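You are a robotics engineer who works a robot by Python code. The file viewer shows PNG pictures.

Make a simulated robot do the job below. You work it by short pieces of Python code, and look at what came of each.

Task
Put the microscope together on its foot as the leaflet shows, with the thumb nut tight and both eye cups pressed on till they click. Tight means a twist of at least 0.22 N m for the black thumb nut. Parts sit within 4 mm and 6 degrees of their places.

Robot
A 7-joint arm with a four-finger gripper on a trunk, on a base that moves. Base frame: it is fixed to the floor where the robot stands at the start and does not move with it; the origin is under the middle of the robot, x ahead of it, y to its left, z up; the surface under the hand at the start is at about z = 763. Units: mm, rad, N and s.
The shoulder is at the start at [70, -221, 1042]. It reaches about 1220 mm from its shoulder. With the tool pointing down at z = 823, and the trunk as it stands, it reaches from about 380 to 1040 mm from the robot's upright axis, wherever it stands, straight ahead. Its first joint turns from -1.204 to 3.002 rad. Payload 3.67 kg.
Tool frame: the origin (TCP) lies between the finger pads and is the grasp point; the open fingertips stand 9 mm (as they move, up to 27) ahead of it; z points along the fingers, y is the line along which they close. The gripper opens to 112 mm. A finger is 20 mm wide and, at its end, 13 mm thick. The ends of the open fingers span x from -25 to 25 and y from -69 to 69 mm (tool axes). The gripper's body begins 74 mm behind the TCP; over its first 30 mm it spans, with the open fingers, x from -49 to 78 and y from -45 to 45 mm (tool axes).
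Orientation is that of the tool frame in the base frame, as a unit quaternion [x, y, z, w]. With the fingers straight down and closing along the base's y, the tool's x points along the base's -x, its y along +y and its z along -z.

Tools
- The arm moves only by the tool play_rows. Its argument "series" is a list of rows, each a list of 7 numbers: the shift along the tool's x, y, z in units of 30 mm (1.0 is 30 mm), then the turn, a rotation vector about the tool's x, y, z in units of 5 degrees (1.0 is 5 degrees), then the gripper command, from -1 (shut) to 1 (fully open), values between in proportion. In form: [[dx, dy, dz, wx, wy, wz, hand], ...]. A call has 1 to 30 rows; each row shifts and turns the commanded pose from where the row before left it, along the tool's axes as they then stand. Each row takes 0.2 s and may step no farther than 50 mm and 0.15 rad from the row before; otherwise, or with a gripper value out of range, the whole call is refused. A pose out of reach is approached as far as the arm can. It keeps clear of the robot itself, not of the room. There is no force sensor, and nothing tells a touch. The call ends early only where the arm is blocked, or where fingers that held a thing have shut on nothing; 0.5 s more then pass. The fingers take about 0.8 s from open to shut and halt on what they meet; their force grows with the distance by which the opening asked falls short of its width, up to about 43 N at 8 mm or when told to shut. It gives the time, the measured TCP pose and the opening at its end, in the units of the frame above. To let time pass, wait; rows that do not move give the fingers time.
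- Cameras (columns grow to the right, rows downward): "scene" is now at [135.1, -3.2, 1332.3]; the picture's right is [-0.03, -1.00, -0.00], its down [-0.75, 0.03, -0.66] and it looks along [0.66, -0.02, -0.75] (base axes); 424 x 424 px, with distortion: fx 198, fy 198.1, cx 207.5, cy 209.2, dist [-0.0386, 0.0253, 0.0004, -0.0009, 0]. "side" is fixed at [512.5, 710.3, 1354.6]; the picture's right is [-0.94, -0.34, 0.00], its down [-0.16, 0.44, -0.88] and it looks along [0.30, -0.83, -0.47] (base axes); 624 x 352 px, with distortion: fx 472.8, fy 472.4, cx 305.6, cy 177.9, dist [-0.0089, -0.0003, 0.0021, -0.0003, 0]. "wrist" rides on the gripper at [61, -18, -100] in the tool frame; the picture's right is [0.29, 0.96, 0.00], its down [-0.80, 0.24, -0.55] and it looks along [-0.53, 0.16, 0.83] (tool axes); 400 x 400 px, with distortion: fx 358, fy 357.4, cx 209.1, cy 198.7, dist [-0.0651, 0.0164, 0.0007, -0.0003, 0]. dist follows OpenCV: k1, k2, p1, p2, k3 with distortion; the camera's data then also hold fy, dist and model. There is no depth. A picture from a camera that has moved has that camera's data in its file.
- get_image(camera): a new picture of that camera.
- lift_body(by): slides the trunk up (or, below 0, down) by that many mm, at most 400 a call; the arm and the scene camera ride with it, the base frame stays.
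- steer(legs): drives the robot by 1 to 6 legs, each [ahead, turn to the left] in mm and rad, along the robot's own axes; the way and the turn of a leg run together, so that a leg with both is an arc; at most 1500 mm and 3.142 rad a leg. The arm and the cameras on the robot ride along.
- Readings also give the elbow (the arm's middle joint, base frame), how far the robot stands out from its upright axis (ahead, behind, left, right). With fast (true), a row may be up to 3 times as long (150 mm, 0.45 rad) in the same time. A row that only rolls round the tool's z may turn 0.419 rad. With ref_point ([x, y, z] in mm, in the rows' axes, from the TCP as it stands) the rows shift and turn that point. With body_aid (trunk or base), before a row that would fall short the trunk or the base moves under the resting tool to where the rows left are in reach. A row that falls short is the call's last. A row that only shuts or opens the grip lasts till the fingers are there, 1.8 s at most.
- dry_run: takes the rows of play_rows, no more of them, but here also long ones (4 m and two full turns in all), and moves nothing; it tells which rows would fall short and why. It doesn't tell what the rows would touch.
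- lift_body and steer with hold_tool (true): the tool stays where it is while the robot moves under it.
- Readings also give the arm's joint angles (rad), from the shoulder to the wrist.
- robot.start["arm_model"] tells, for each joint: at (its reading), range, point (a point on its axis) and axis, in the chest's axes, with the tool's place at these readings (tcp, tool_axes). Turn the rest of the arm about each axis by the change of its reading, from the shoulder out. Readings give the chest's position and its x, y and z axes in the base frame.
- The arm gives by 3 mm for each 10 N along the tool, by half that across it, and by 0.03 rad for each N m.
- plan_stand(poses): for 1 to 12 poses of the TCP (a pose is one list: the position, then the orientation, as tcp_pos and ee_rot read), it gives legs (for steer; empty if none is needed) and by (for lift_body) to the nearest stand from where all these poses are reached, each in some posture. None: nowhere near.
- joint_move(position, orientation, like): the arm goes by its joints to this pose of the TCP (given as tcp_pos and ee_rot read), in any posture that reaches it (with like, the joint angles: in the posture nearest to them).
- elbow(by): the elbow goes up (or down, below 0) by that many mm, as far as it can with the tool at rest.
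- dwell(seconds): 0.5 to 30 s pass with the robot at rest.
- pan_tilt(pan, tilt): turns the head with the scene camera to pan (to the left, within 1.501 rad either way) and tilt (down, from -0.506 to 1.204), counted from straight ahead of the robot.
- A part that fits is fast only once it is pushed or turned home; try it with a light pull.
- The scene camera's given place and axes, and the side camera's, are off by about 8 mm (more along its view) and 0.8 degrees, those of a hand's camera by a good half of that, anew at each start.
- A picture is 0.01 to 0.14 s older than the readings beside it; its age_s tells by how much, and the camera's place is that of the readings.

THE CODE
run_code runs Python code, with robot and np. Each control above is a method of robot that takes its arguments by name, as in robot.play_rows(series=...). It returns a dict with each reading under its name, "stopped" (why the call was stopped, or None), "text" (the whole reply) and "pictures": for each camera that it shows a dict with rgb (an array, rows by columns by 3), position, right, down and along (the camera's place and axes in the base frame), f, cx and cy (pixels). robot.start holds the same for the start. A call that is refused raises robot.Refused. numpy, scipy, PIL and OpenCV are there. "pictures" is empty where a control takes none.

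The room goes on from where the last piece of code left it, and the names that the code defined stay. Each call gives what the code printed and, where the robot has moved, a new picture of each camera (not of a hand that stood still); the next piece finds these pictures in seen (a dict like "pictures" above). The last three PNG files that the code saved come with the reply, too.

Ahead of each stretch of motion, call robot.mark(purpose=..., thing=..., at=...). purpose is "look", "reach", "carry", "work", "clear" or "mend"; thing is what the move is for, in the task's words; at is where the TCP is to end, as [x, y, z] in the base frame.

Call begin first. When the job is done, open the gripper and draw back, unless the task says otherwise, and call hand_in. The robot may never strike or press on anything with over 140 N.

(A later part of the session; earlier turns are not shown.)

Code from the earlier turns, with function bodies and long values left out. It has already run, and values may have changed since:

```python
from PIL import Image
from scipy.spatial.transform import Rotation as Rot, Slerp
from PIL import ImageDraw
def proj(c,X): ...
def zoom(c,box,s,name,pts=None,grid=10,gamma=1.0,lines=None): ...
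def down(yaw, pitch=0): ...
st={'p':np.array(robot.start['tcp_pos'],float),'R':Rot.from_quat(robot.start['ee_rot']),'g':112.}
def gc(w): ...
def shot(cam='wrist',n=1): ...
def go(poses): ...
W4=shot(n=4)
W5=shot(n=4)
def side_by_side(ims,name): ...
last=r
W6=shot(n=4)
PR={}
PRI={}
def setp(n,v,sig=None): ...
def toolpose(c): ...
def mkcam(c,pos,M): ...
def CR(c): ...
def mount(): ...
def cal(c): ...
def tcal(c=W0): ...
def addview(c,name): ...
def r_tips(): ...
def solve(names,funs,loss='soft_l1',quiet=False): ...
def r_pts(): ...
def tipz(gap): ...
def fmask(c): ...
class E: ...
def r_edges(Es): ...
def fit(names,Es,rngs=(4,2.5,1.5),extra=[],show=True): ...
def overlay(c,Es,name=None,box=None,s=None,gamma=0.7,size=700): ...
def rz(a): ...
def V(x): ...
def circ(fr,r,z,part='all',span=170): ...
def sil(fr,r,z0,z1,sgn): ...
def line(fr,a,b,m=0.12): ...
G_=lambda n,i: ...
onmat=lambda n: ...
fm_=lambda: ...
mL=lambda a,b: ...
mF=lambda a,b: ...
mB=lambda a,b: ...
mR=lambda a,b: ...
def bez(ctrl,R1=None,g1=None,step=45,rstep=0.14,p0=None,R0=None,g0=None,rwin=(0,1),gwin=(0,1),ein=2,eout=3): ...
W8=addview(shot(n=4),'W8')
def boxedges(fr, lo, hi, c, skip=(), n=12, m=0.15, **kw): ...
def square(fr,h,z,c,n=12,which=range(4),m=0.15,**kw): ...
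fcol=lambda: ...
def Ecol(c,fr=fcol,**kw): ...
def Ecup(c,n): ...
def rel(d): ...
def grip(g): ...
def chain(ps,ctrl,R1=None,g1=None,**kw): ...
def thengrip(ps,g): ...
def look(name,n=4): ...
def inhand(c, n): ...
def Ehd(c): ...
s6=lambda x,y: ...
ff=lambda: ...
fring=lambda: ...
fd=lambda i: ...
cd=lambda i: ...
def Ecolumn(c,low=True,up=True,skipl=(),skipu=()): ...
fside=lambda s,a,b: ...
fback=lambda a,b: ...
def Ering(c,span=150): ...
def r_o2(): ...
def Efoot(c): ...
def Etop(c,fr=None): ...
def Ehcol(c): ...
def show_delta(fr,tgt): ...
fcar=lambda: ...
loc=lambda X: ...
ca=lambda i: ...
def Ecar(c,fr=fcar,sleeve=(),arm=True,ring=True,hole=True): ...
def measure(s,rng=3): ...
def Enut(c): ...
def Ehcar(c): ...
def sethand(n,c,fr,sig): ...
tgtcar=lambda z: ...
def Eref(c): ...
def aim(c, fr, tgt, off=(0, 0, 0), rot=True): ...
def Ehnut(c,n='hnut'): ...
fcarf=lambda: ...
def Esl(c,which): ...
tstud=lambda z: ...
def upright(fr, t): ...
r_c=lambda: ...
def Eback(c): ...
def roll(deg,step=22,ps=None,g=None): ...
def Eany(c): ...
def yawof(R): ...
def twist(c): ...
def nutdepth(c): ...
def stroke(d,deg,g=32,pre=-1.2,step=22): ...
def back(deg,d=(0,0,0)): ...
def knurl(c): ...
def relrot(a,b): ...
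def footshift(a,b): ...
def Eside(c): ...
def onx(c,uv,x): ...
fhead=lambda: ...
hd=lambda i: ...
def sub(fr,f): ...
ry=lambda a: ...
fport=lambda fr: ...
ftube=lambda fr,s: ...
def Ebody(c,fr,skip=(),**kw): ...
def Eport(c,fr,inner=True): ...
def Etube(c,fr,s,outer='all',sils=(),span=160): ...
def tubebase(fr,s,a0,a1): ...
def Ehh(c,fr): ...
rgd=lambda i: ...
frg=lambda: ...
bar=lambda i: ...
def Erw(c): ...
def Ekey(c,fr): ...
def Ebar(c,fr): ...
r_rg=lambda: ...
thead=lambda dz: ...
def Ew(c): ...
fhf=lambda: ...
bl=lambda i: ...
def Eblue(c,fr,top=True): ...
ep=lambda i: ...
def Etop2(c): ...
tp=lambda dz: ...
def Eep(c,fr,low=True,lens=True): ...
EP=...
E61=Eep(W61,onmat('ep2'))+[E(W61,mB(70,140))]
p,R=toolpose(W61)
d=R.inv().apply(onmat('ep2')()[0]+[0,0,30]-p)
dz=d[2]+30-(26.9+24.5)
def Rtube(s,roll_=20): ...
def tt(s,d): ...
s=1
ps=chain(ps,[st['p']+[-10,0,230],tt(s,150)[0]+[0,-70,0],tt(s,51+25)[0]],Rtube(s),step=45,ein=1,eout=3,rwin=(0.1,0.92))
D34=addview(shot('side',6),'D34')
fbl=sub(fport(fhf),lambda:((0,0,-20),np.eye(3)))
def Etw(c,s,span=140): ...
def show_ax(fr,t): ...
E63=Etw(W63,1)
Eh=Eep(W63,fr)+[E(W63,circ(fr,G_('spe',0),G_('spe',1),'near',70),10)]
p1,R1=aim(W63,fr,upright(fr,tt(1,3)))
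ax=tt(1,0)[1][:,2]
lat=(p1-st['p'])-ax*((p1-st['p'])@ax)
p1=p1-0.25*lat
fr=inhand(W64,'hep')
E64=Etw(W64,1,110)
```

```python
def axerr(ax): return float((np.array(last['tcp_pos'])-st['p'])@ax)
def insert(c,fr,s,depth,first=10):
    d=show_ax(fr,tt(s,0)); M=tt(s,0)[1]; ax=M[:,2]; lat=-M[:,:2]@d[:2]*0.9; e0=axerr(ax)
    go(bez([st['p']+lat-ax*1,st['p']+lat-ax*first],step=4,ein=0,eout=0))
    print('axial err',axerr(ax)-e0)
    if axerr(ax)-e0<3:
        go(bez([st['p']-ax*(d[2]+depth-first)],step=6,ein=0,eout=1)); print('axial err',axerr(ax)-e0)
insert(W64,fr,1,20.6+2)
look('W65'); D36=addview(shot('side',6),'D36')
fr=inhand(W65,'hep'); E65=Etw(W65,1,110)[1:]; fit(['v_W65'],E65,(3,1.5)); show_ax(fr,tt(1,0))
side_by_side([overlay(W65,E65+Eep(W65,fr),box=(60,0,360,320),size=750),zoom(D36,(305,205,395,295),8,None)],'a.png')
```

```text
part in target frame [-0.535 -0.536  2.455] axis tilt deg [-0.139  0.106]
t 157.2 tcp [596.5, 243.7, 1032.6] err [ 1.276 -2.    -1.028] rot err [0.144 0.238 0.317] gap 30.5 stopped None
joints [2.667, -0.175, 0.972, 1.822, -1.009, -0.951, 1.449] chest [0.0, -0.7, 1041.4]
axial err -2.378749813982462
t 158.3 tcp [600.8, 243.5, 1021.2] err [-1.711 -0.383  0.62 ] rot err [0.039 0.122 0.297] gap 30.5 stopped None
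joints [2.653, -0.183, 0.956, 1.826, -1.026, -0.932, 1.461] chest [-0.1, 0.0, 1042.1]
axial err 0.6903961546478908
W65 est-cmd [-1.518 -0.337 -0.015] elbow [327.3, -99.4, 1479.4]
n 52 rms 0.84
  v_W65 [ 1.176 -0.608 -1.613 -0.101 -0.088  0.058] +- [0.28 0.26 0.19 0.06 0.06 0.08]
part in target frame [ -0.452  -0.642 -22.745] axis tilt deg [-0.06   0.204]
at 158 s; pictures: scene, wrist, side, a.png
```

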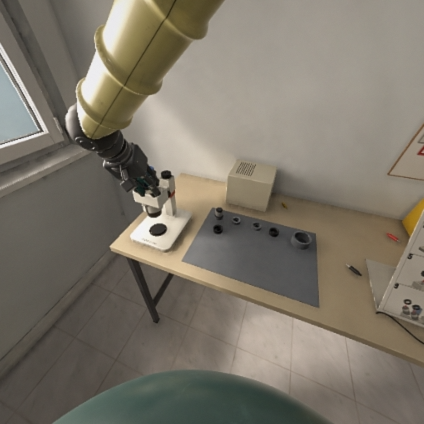

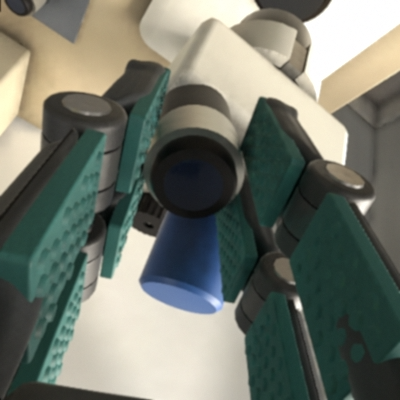

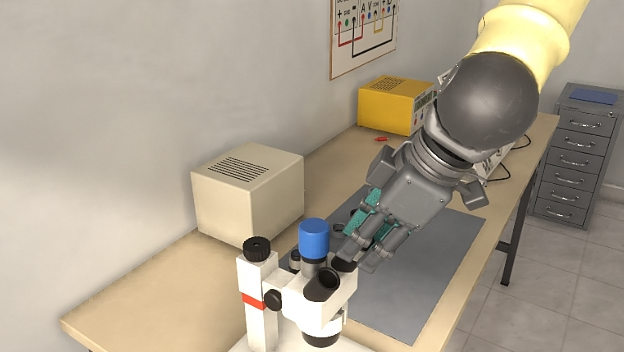

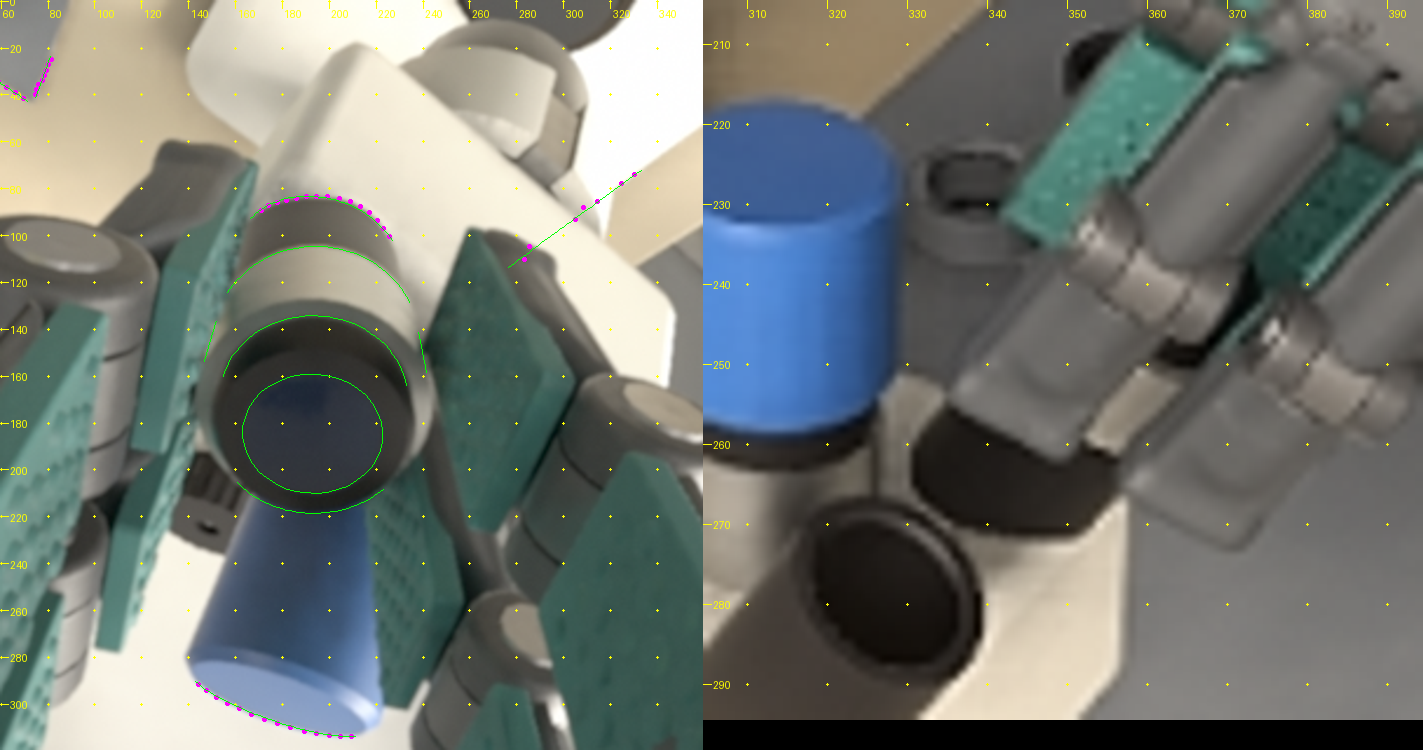

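```python
ax=tt(1,0)[1][:,2]
robot.mark(purpose="clear", thing="first eyepiece", at=list(st['p']+ax*36))
go(chain(grip(40),[st['p']+ax*36],step=18,ein=1,eout=0)); look('W66')
robot.mark(purpose="reach", thing="second eyepiece", at=[*PR['ep1'],814])
go(bez([st['p']+ax*50+[0,-60,0],(760,30,1020),(PR['ep1'][0],PR['ep1'][1]+1,852)],down(-13.5),46,ein=1,rwin=(0.1,0.9))); look('W67'); D37=addview(shot('side',8),'D37')
E67=Eep(W67,onmat('ep1'))+[E(W67,mB(5,60))]; fit(['v_W67'],E67,(4,2,1.5))
p,R=toolpose(W67); d=R.inv().apply(onmat('ep1')()[0]+[0,0,30]-p); print('ep in tool',d)
setp('eR',[0,0,-20.6],[.4,.4,3]); setp('eL',[0,0,-20.6],[.4,.4,3])
fe=lambda s:sub(ftube(fhf,s),lambda:(PR['eR' if s>0 else 'eL'],np.eye(3)))
Ee=Eep(D37,fe(1))+Eep(W66,fe(1)); fit(['eR','v_W66'],Ee+Etw(W66,1)[1:],(3,1.5))
side_by_side([overlay(W67,E67,box=(100,20,300,220),size=500),overlay(W66,Ee,box=(100,20,300,220),size=500),overlay(D37,Ee,box=(310,205,400,295),size=500)],'a.png')
```

```text
t 159.8 tcp [584.1, 247.7, 1053.0] err [-0.987 -0.53   1.219] rot err [0.15  0.128 0.325] gap 39.9 stopped None
joints [2.688, -0.161, 0.998, 1.826, -0.991, -0.979, 1.443] chest [0.4, 0.0, 1042.2]
W66 est-cmd [-1.033 -0.214  0.137] elbow [312.2, -107.3, 1491.0]
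t 162.5 tcp [774.0, 40.6, 852.3] err [0.036 0.453 0.3  ] rot err [-0.    -0.     0.415] gap 45.5 stopped None
joints [2.18, 0.162, 0.757, 1.593, -0.852, -0.993, 1.178] chest [0.3, -0.4, 1042.0]
W67 est-cmd [-0.582  0.996 -0.032] elbow [510.4, -281.6, 1317.1]
n 97 rms 0.52
  v_W67 [2.349 0.329 0.667 0.034 0.447 0.107] +- [0.11 0.11 0.26 0.11 0.08 0.11]
ep in tool [ 0.764 -2.609 60.193]
n 136 rms 0.9
  eR [  0.497   0.087 -21.785] +- [0.13 0.21 0.25]
  v_W66 [ 0.513  0.142 -0.906 -0.288  0.142 -0.043] +- [0.34 0.26 0.37 0.07 0.06 0.08]
at 163 s; pictures: scene, wrist, side, a.png
```

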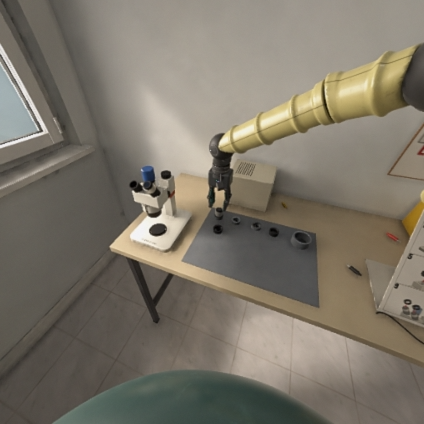

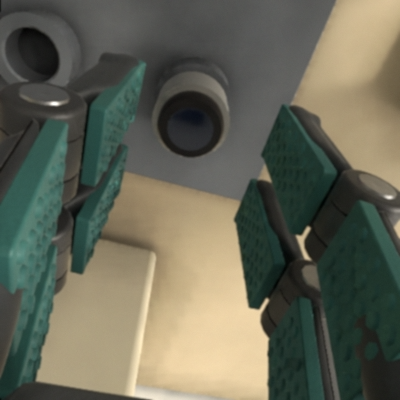

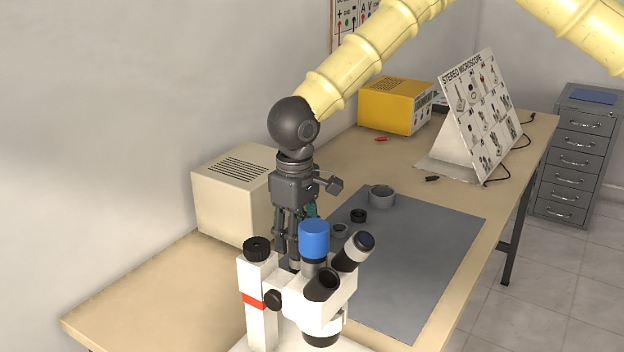

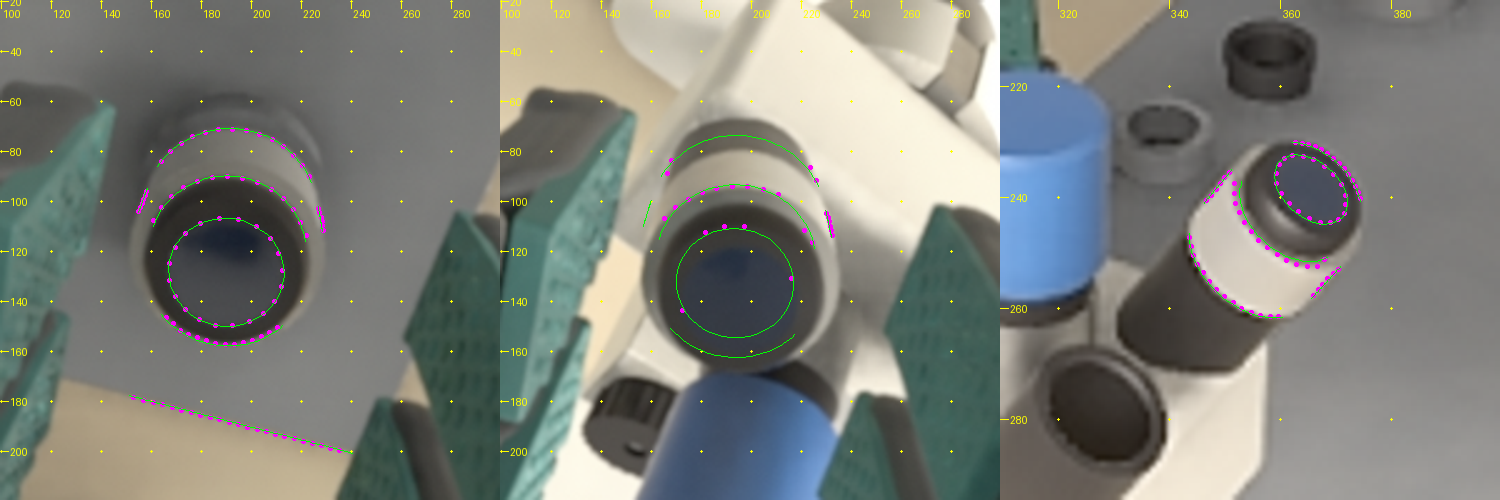

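```python
dz=d[2]+30-(26.9+24.5)
ps=bez([rel([d[0],d[1],dz*.45]),rel([d[0],d[1],dz])],None,42,step=14,ein=0,eout=2)
go(thengrip(ps,24)); look('W68')
setp('hep',[0,0,51.4,0,0,0],[3,.3,3,.01,.3,.3]); Eh=Eep(W68,inhand(W68,'hep')); fit(['hep'],Eh,(6,3,1.5))
assert 29<last['finger_gap']<32 and abs(PR['hep'][0])<2.5
s=-1
robot.mark(purpose="carry", thing="second eyepiece into the left tube", at=list(tt(s,31)[0]))
ps=bez([st['p']+[0,0,28]],step=14,ein=2,eout=0)
ps=chain(ps,[st['p']+[-20,-10,240],tt(s,190)[0]+[0,-90,0],tt(s,51+25)[0]+[1.5,1.5,0.5]],Rtube(s),step=45,ein=1,eout=3,rwin=(0.1,0.9))
# clearance of the spigot tip and the fingertips from the parts already mounted
obst=[fe(1)()[0]+fe(1)()[1][:,2]*38,fbl()[0]+[0,0,50],ff()[0]+[0,0,960]]
print([round(min(np.linalg.norm(p+R.apply(v)-o) for v in ([0,0,51],[25,28,27],[-25,28,27],[25,-28,27],[-25,-28,27]) for o in obst)) for p,R,g in ps])
go(ps); look('W69'); D38=addview(shot('side',6),'D38')
fr=inhand(W69,'hep'); Eh=Eep(W69,fr)
E69=Etw(W69,-1)+Eep(W69,fe(1))
side_by_side([overlay(W69,Eh+E69,box=(0,0,400,300),size=900),overlay(D38,[E(D38,circ(fr,11.5,0,'near',180)),E(D38,sil(fr,11.5,0,18,1)),E(D38,sil(fr,11.5,0,18,-1))]+Etube(D38,fhf,-1),box=(305,215,395,305),size=600)],'a.png')
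```

```text
t 164.9 tcp [772.4, 37.3, 813.1] err [-0.212 -0.489 -0.107] rot err [-0.    -0.    -0.054] gap 30.6 stopped None
joints [2.142, 0.154, 0.731, 1.606, -0.881, -0.939, 1.204] chest [0.4, -0.3, 1042.0]
W68 est-cmd [-0.313  0.023 -0.536] elbow [520.5, -275.7, 1297.3]
n 60 rms 0.92
  hep [-0.565 -0.059 51.252  0.    -0.845 -0.134] +- [0.17 0.16 0.22 0.01 0.22 0.21]
[238, 232, 222, 209, 184, 162, 144, 133, 120, 92, 67, 56, 47, 47, 53, 49, 48]
t 168.8 tcp [595.0, 311.2, 1061.0] err [-0.802 -1.182  0.146] rot err [-0.036  0.121  0.527] gap 30.6 stopped None
joints [2.601, -0.23, 1.068, 1.66, -1.012, -1.096, 2.133] chest [0.4, -0.2, 1042.2]
W69 est-cmd [-0.867 -0.579 -0.105] elbow [337.9, -69.5, 1461.0]
at 169 s; pictures: scene, wrist, side, a.png
```

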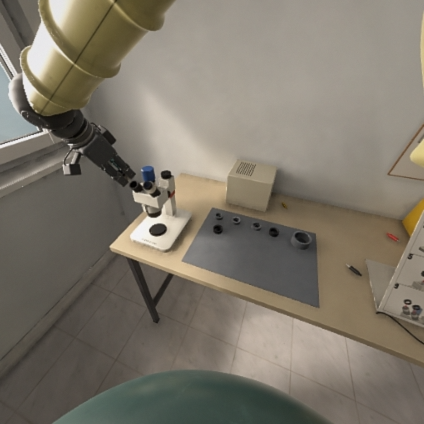

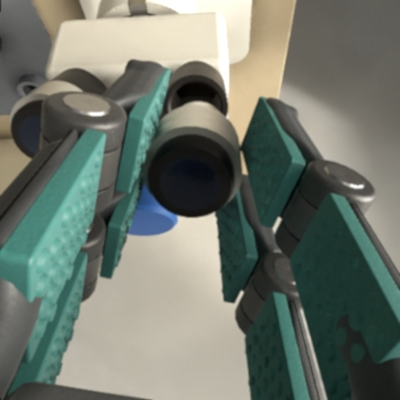

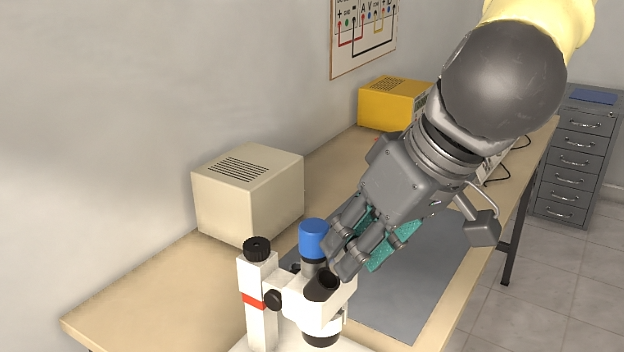

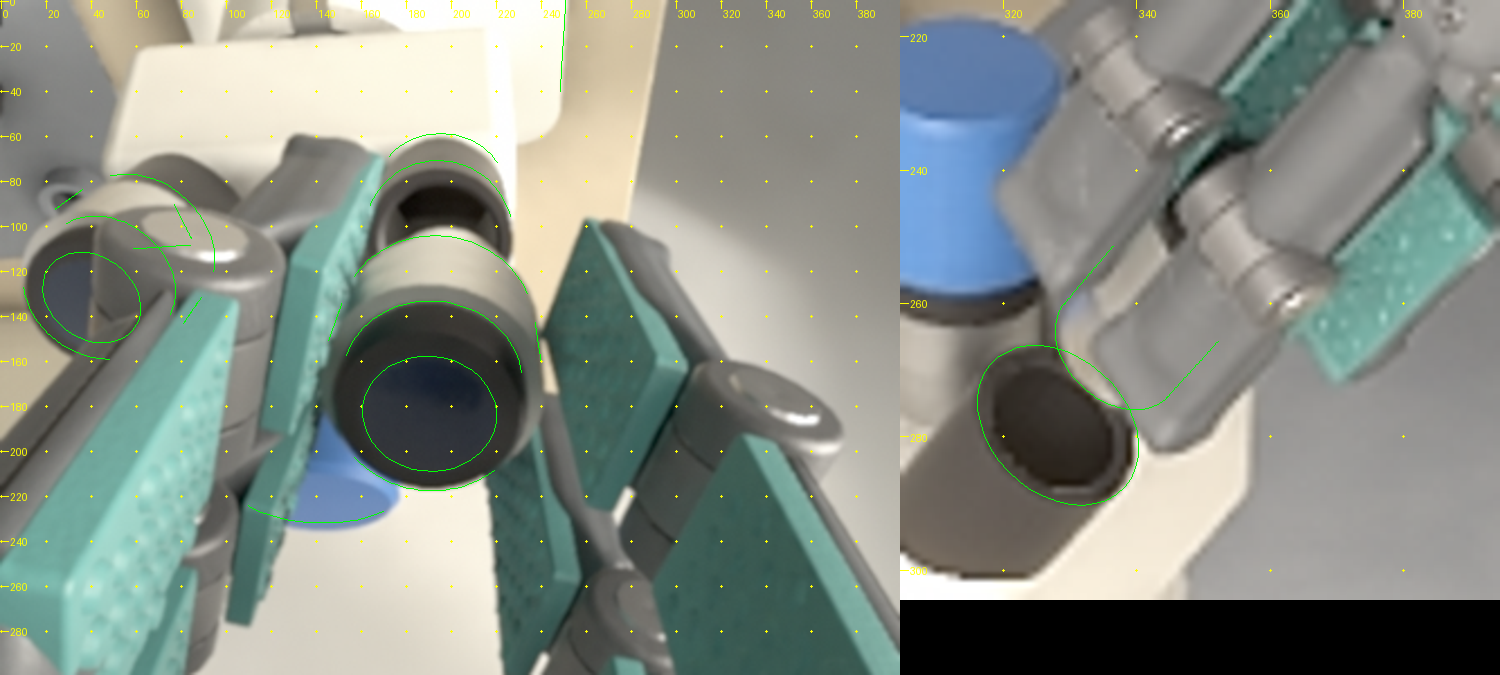

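```python
def EtwL(c,span=140):
    e=Etw(c,-1,span); return e[:2]+[E(c,circ(fbl,G_('bld',0),G_('bld',2),(170,250)),10,minmag=3,sig=1),E(c,fside(1,-40,10),12),E(c,circ(fe(1),G_('epd',3),G_('epd',4),(100,170)),10,sig=1.2)]
E69=EtwL(W69); fit(['v_W69'],E69,(5,3,1.5))
setp('hep',PR['hep'],[3,.5,3,.01,2,1])
Eh=Eep(W69,fr)+[E(W69,circ(fr,G_('spe',0),G_('spe',1),'near',70),10)]+[E(W68,circ(inhand(W68,'hep'),G_('epd',5),G_('epd',6)),20)]+[E(W69,circ(fr,G_('epd',0),G_('epd',2),'near',150),16)]; fit(['hep'],Eh,(2,1.5))
show_ax(fr,tt(-1,0))
side_by_side([overlay(W69,Eh+E69,box=(120,50,270,240),size=900),overlay(W63,Eep(W63,inhand(W63,'hep')),box=(120,50,270,240),size=900)],'a.png')
```

```text
n 60 rms 0.49
  v_W69 [-0.428 -0.012 -1.464 -0.014  0.058 -0.011] +- [0.25 0.17 0.25 0.07 0.11 0.1 ]
n 93 rms 0.98
  hep [-0.735  0.94  51.333  0.    -2.172 -0.249] +- [0.1  0.17 0.19 0.01 0.22 0.15]
part in target frame [-0.236 -1.731 23.749] axis tilt deg [0.714 2.14 ]
at 169 s; pictures: a.png
```

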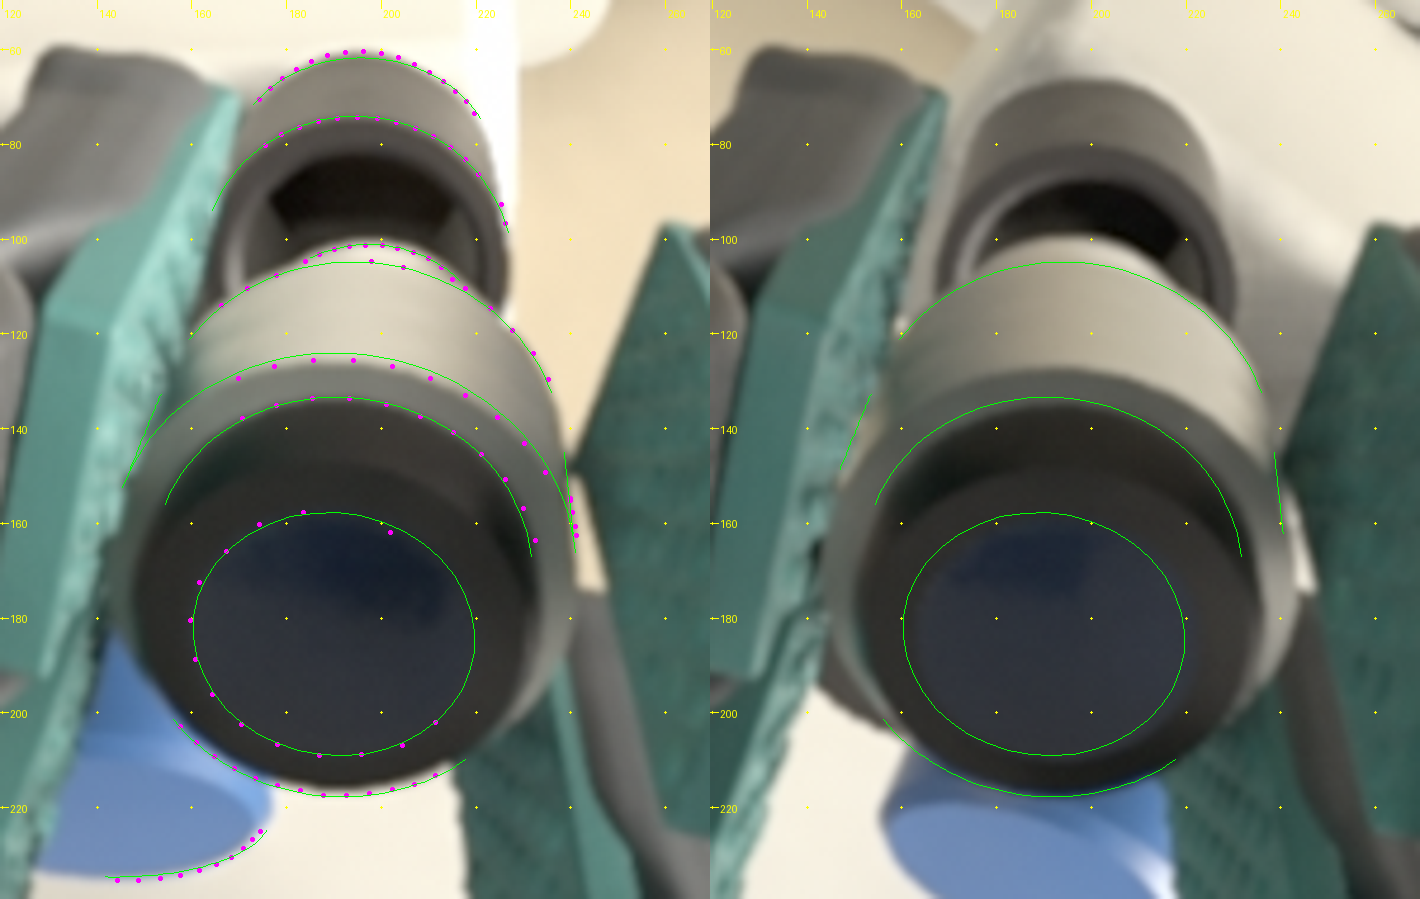

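```python
p1,R1=aim(W69,fr,upright(fr,tt(-1,3))); ax=tt(-1,0)[1][:,2]
go(bez([p1+ax*12,p1],R1,step=11,ein=0,eout=2)); look('W70')
fr=inhand(W70,'hep'); E70=EtwL(W70,110); fit(['v_W70'],E70,(5,3,1.5)); d=show_ax(fr,tt(-1,0))
overlay(W70,E70+Eep(W70,fr),'a.png',box=(0,40,280,300),size=900)
```

```text
t 169.7 tcp [606.0, 307.9, 1044.1] err [-0.23  -2.073  1.028] rot err [ 0.292 -0.26  -0.028] gap 30.6 stopped None
joints [2.529, -0.225, 1.087, 1.641, -1.07, -1.157, 2.168] chest [-0.2, 0.2, 1040.8]
W70 est-cmd [-0.545 -1.167  0.454] elbow [369.9, -70.4, 1439.0]
n 52 rms 0.59
  v_W70 [-1.462  0.718 -1.545 -0.074  0.043 -0.001] +- [0.33 0.16 0.35 0.07 0.11 0.1 ]
part in target frame [ 0.054 -0.045  3.778] axis tilt deg [0.389 0.09 ]
at 170 s; pictures: scene, wrist, side, a.png
```

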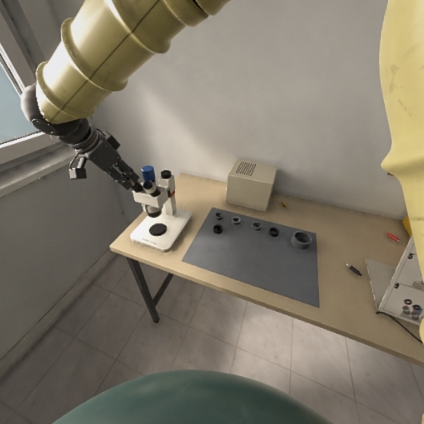

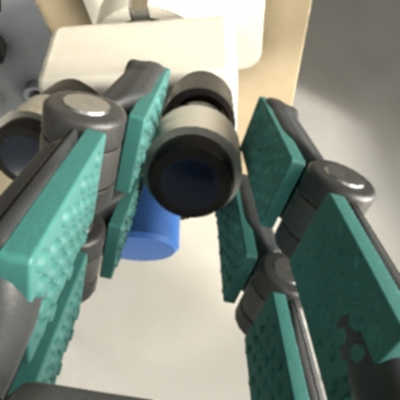

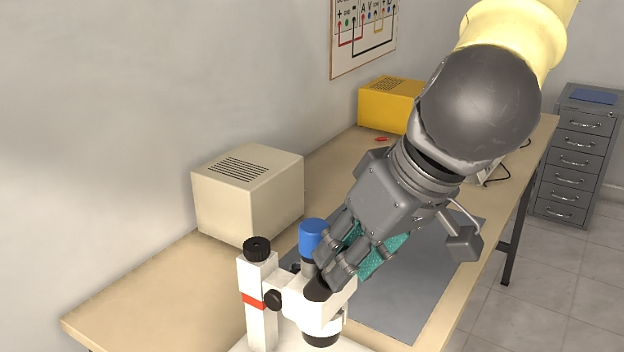

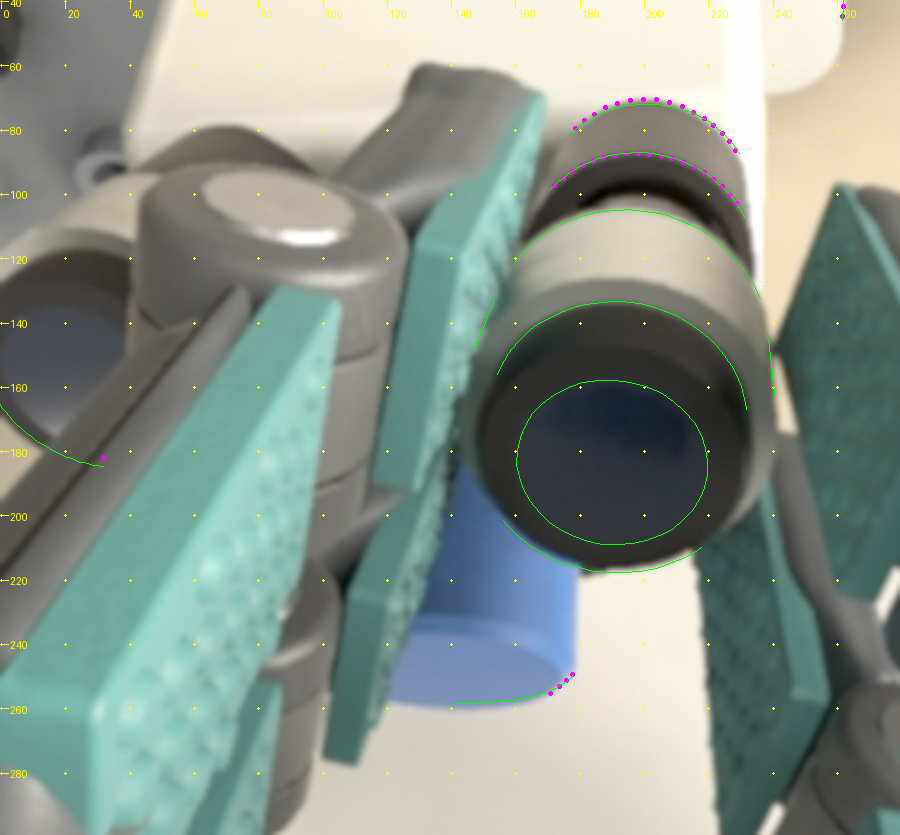

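```python
import inspect
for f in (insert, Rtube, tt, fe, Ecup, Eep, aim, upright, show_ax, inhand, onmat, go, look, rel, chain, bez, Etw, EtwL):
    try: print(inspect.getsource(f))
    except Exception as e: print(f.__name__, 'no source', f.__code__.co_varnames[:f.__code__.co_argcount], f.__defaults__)
print(st)
```

```text
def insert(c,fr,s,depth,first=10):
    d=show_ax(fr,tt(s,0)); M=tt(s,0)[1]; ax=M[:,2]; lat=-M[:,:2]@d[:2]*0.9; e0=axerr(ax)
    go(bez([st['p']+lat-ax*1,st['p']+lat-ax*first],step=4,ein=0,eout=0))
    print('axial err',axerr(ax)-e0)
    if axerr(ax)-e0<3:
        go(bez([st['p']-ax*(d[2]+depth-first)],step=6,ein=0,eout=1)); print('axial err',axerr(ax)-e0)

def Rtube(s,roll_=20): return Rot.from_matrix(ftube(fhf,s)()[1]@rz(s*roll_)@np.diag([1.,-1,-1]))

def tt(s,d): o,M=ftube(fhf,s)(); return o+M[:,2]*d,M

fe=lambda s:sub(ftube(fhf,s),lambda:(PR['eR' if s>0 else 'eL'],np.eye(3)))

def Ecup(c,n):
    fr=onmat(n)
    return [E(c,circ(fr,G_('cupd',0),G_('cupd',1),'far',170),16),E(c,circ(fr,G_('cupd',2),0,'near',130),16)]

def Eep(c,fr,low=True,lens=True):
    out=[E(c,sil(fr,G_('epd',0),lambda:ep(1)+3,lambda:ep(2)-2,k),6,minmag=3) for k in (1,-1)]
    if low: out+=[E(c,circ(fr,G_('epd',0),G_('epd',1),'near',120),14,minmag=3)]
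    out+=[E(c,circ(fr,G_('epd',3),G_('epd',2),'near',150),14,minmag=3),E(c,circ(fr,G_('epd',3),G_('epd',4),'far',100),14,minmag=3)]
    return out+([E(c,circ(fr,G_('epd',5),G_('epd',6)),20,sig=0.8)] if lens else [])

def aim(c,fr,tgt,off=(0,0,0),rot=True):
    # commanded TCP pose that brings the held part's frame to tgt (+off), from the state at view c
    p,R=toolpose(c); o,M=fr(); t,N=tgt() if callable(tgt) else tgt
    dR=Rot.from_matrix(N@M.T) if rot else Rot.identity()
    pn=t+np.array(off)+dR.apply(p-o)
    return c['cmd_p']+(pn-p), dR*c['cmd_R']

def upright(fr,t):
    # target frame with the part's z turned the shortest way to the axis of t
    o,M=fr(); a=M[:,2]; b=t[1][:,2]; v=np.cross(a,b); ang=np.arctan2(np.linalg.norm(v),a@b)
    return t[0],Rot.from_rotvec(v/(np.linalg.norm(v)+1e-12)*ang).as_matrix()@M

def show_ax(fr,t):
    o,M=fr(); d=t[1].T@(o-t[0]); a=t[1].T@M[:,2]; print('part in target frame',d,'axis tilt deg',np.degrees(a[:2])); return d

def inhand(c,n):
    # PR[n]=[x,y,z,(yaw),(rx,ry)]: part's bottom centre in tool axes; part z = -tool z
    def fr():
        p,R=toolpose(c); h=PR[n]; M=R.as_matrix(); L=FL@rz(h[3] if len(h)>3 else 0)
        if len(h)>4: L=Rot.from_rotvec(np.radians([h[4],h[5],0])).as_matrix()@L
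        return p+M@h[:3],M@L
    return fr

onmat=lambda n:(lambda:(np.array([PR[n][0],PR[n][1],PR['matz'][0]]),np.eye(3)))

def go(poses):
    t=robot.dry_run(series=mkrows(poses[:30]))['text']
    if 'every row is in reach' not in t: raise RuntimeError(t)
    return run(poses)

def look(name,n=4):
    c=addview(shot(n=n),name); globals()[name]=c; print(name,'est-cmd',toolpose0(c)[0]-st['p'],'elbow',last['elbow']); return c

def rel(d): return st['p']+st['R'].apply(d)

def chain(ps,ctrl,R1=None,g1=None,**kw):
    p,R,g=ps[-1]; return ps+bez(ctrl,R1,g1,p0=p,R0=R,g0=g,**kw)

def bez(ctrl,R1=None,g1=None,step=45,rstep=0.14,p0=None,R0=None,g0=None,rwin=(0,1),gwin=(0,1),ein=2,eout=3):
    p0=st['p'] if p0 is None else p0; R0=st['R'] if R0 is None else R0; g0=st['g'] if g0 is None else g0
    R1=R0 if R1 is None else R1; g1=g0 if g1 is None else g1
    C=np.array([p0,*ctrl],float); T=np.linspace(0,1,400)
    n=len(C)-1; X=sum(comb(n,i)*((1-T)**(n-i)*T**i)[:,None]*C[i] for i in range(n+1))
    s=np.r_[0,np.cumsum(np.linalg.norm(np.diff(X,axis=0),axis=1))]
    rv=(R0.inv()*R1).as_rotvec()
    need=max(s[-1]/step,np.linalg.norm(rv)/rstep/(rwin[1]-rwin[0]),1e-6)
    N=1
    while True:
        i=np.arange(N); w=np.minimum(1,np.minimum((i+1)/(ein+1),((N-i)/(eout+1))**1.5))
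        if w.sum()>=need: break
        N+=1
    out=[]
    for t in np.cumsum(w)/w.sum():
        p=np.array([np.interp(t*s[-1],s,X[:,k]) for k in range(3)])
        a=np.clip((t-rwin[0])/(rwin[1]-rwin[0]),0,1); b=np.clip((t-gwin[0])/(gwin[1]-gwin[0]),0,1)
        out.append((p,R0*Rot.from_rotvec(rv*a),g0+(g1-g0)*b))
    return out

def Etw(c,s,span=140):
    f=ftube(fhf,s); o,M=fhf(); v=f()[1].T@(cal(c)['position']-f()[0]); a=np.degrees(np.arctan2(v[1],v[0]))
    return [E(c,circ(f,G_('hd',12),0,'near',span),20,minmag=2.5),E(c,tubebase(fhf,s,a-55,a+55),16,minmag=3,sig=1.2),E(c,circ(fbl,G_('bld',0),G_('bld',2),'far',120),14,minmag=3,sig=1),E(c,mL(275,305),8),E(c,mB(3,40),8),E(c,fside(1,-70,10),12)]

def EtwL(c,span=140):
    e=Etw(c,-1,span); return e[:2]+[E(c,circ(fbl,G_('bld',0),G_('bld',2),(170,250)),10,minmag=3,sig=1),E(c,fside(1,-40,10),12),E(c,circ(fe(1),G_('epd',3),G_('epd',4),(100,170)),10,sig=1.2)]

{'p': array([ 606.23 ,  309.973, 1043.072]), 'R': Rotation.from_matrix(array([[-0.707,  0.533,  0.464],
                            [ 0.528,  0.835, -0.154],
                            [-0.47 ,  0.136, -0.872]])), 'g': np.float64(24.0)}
at 170 s; pictures: none, as the robot has not moved
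```

```python
fr=inhand(W70,'hep')
insert(W70,fr,-1,20.6+2)
c=look('W71'); d=addview(shot('side',6),'D39'); D39=d
print(last['text'][:600])
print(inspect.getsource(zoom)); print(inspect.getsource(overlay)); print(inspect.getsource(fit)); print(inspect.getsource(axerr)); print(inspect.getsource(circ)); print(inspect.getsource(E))
```

```text
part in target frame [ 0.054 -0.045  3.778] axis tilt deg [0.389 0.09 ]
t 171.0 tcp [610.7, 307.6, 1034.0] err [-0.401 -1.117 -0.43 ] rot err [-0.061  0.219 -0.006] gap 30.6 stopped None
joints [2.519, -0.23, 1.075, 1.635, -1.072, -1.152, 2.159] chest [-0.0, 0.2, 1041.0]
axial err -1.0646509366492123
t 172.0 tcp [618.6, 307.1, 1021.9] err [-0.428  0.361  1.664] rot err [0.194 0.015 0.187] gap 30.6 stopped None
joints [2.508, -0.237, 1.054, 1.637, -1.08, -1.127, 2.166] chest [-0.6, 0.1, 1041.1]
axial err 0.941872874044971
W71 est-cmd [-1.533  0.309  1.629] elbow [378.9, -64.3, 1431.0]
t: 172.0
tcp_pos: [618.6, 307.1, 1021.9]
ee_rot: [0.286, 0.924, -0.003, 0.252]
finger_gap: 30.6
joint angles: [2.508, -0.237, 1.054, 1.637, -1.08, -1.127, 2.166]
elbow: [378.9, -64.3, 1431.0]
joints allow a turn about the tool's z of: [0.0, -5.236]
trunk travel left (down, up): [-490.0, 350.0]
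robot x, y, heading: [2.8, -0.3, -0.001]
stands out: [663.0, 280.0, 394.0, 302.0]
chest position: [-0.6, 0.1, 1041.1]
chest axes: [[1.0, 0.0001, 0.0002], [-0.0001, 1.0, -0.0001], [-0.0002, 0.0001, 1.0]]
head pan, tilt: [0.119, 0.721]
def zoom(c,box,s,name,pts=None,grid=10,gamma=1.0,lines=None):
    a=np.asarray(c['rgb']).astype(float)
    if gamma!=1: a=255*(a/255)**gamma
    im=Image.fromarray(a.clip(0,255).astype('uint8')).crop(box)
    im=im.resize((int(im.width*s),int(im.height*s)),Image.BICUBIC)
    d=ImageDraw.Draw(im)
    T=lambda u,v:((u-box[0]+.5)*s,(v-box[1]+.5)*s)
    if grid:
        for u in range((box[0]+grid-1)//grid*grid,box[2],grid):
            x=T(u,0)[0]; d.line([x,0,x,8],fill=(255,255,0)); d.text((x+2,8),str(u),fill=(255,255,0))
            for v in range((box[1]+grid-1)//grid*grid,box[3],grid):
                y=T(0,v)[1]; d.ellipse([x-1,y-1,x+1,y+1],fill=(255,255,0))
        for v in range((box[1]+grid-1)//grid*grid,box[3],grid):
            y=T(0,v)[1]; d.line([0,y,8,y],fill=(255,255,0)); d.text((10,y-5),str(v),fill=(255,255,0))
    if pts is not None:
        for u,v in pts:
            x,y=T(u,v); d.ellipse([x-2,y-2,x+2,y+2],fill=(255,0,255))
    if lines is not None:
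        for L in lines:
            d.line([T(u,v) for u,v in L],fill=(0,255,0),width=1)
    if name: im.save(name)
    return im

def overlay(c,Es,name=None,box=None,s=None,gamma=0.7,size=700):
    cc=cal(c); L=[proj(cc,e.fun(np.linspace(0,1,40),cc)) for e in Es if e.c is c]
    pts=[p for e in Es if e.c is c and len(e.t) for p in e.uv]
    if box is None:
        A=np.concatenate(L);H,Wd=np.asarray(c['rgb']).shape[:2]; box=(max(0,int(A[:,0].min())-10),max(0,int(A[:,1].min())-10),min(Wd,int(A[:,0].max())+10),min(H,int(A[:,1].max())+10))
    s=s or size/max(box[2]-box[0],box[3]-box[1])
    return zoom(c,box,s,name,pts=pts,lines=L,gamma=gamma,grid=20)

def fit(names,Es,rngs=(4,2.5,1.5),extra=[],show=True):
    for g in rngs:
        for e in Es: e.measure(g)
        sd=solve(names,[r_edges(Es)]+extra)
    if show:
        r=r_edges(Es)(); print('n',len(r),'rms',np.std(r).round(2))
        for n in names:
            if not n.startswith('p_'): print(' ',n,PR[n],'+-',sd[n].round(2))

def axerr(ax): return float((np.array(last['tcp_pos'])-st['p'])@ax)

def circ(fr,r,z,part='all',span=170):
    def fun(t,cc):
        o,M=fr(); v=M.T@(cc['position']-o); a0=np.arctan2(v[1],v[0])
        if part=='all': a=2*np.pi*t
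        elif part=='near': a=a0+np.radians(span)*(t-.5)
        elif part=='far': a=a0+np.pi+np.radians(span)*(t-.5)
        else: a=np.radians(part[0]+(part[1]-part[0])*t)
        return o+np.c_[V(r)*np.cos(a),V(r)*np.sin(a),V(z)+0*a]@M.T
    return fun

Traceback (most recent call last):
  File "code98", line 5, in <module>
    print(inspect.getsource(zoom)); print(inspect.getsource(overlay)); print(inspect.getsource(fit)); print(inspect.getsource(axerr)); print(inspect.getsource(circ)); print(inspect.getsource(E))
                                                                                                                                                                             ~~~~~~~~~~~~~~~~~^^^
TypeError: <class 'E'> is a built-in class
at 172 s; pictures: scene, wrist, side
```

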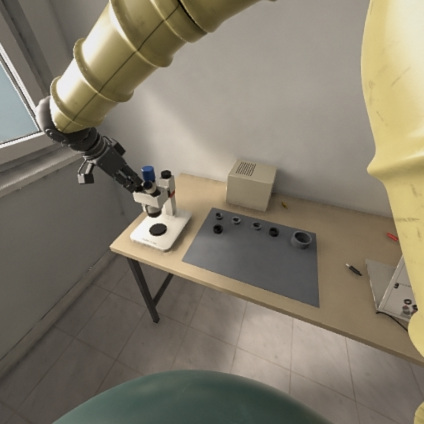

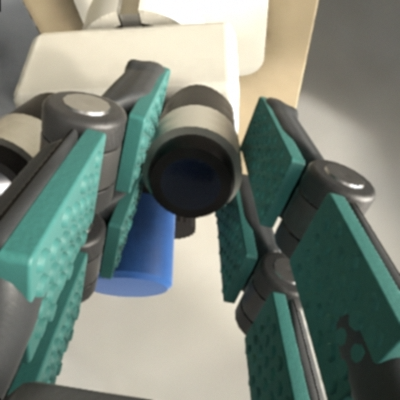

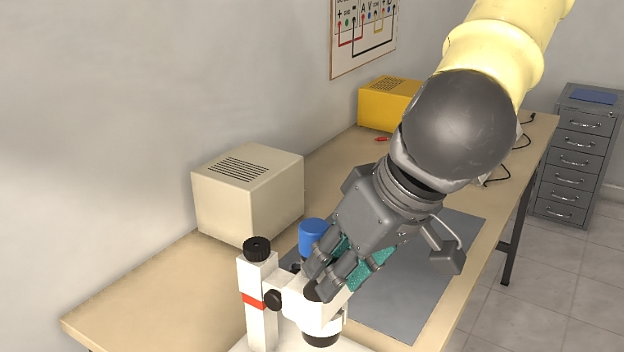

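```python
c=W71
print([k for k in PR if k.startswith('p_')][-6:], PR['p_W70'] if 'p_W70' in PR else None)
fr=inhand(c,'hep')
show_ax(fr,tt(-1,0))
Es=EtwL(c)[1:]+Eep(c,fr)
a=overlay(c,Es,None,(0,0,400,330),size=800); b=zoom(D39,(230,200,400,352),5,None,grid=0)
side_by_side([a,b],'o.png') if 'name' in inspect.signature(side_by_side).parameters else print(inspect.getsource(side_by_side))
```

```text
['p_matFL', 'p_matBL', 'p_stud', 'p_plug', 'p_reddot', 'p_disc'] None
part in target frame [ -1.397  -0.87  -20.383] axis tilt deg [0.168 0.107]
at 172 s; pictures: o.png
```

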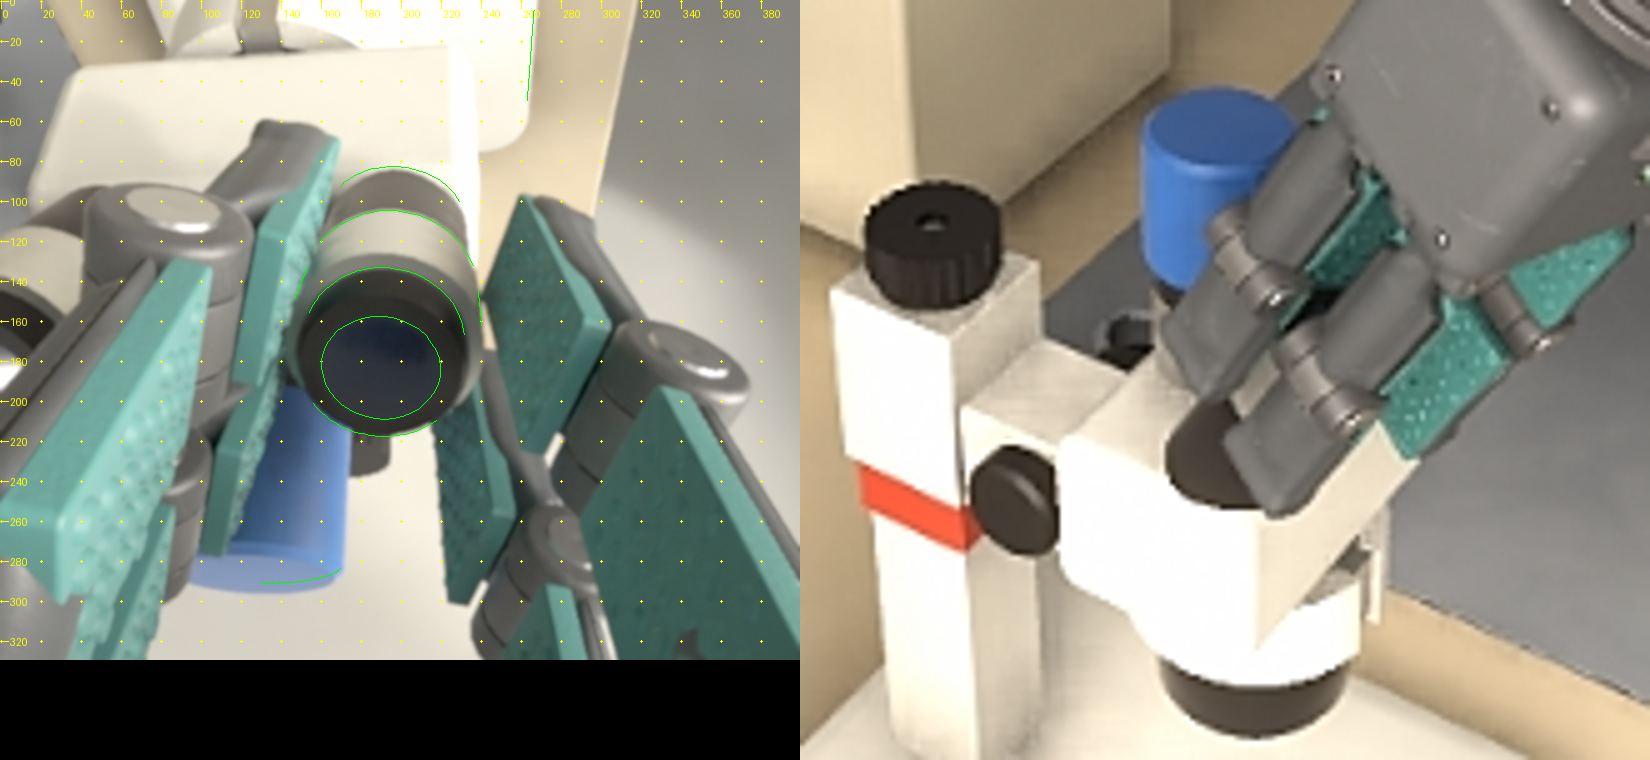

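```python
S=addview(shot('scene',6),'S40'); S40=S
Es=Ecup(S,'cupA')+Ecup(S,'cupB')
overlay(S,Es,'o.png',(200,200,300,260),size=1000)
print(PR['cupA'],PR['cupB'],PR['cupd'],PR['hep'],PR['epd'])
print(tt(1,0),tt(-1,0),fbl(),PR['bld'])
```

```text
[694.865  35.509] [ 709.844 -182.656] [19.068 17.253 17.541] [-0.735  0.94  51.333  0.    -2.172 -0.249] [15.93  20.589 39.01  12.926 47.298  9.048 47.967]
(array([615.56 , 239.299, 994.51 ]), array([[-0.841, -0.241, -0.484],
       [ 0.209, -0.97 ,  0.121],
       [-0.499,  0.   ,  0.867]])) (array([631.087, 301.704, 994.485]), array([[-0.841, -0.241, -0.484],
       [ 0.209, -0.97 ,  0.121],
       [-0.499,  0.   ,  0.867]])) (array([663.529, 260.489, 969.458]), array([[-0.97 , -0.241, -0.004],
       [ 0.241, -0.97 ,  0.001],
       [-0.004,  0.   ,  1.   ]])) [18.855 30.167 64.846 16.862 65.995]
at 172 s; pictures: o.png
```

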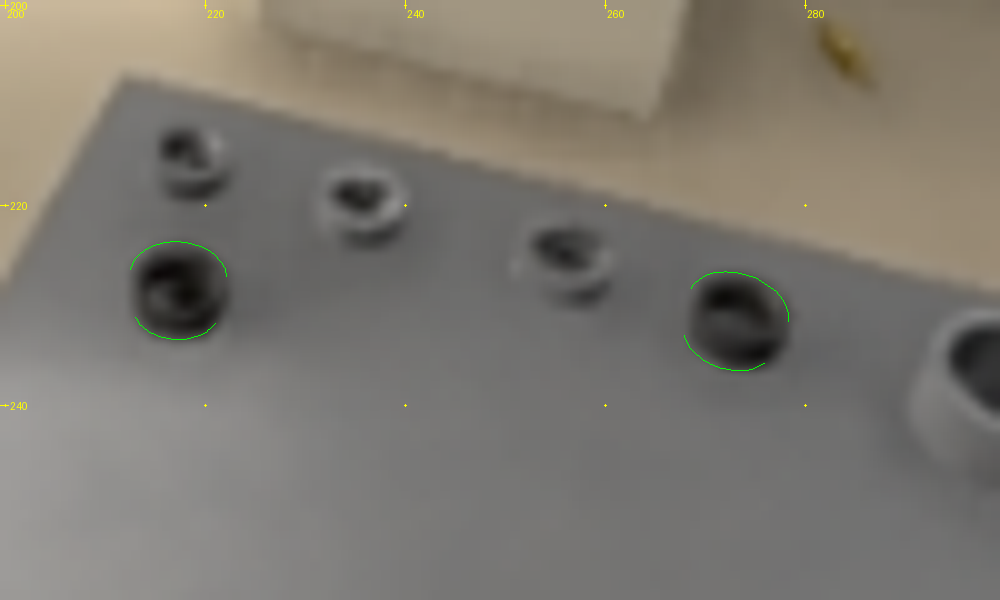

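```python
ims=[]
for nm in ('cupA','cupB'):
    L=[]
    for i in range(1,72):
        c=globals().get('W%d'%i)
        if c is None: continue
        cc=cal(c); P=np.r_[PR[nm],771]; 
        if (P-cc['position'])@cc['along']<50: continue
        uv=proj(cc,P[None])[0]; dist=np.linalg.norm(P-cc['position'])
        if 20<uv[0]<380 and 20<uv[1]<380: L.append((dist,i,uv))
    L.sort(key=lambda x:x[0]); print(nm,[(round(d),i,uv.round()) for d,i,uv in L[:10]])
    row=Image.new('RGB',(1600,600))
    for k,(d,i,uv) in enumerate(L[:10]):
        h=int(358*32/d); u,v=uv.astype(int)
        im=zoom(globals()['W%d'%i],(u-h,v-h,u+h,v+h),300/(2*h),None,grid=0,gamma=0.55); ImageDraw.Draw(im).text((3,3),'W%d'%i,fill=(255,255,0))
        row.paste(im,((k%5)*320,(k//5)*300))
    row.save(nm+'.png')
```

```text
cupA [(211, 7, array([137., 335.])), (271, 22, array([ 30., 344.])), (297, 21, array([ 52., 288.])), (309, 6, array([134., 256.])), (309, 5, array([136., 258.])), (395, 45, array([ 38., 189.])), (396, 46, array([ 46., 196.])), (398, 47, array([ 49., 197.])), (403, 42, array([274., 236.])), (404, 34, array([ 81., 216.]))]
cupB [(171, 57, array([39., 53.])), (189, 16, array([ 82., 306.])), (199, 56, array([60., 29.])), (205, 15, array([ 87., 270.])), (224, 50, array([358., 162.])), (274, 49, array([328., 122.])), (341, 48, array([210.,  70.])), (399, 4, array([170., 207.])), (522, 1, array([271., 135.])), (561, 42, array([366., 327.]))]
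at 172 s; pictures: cupA.png, cupB.png
```

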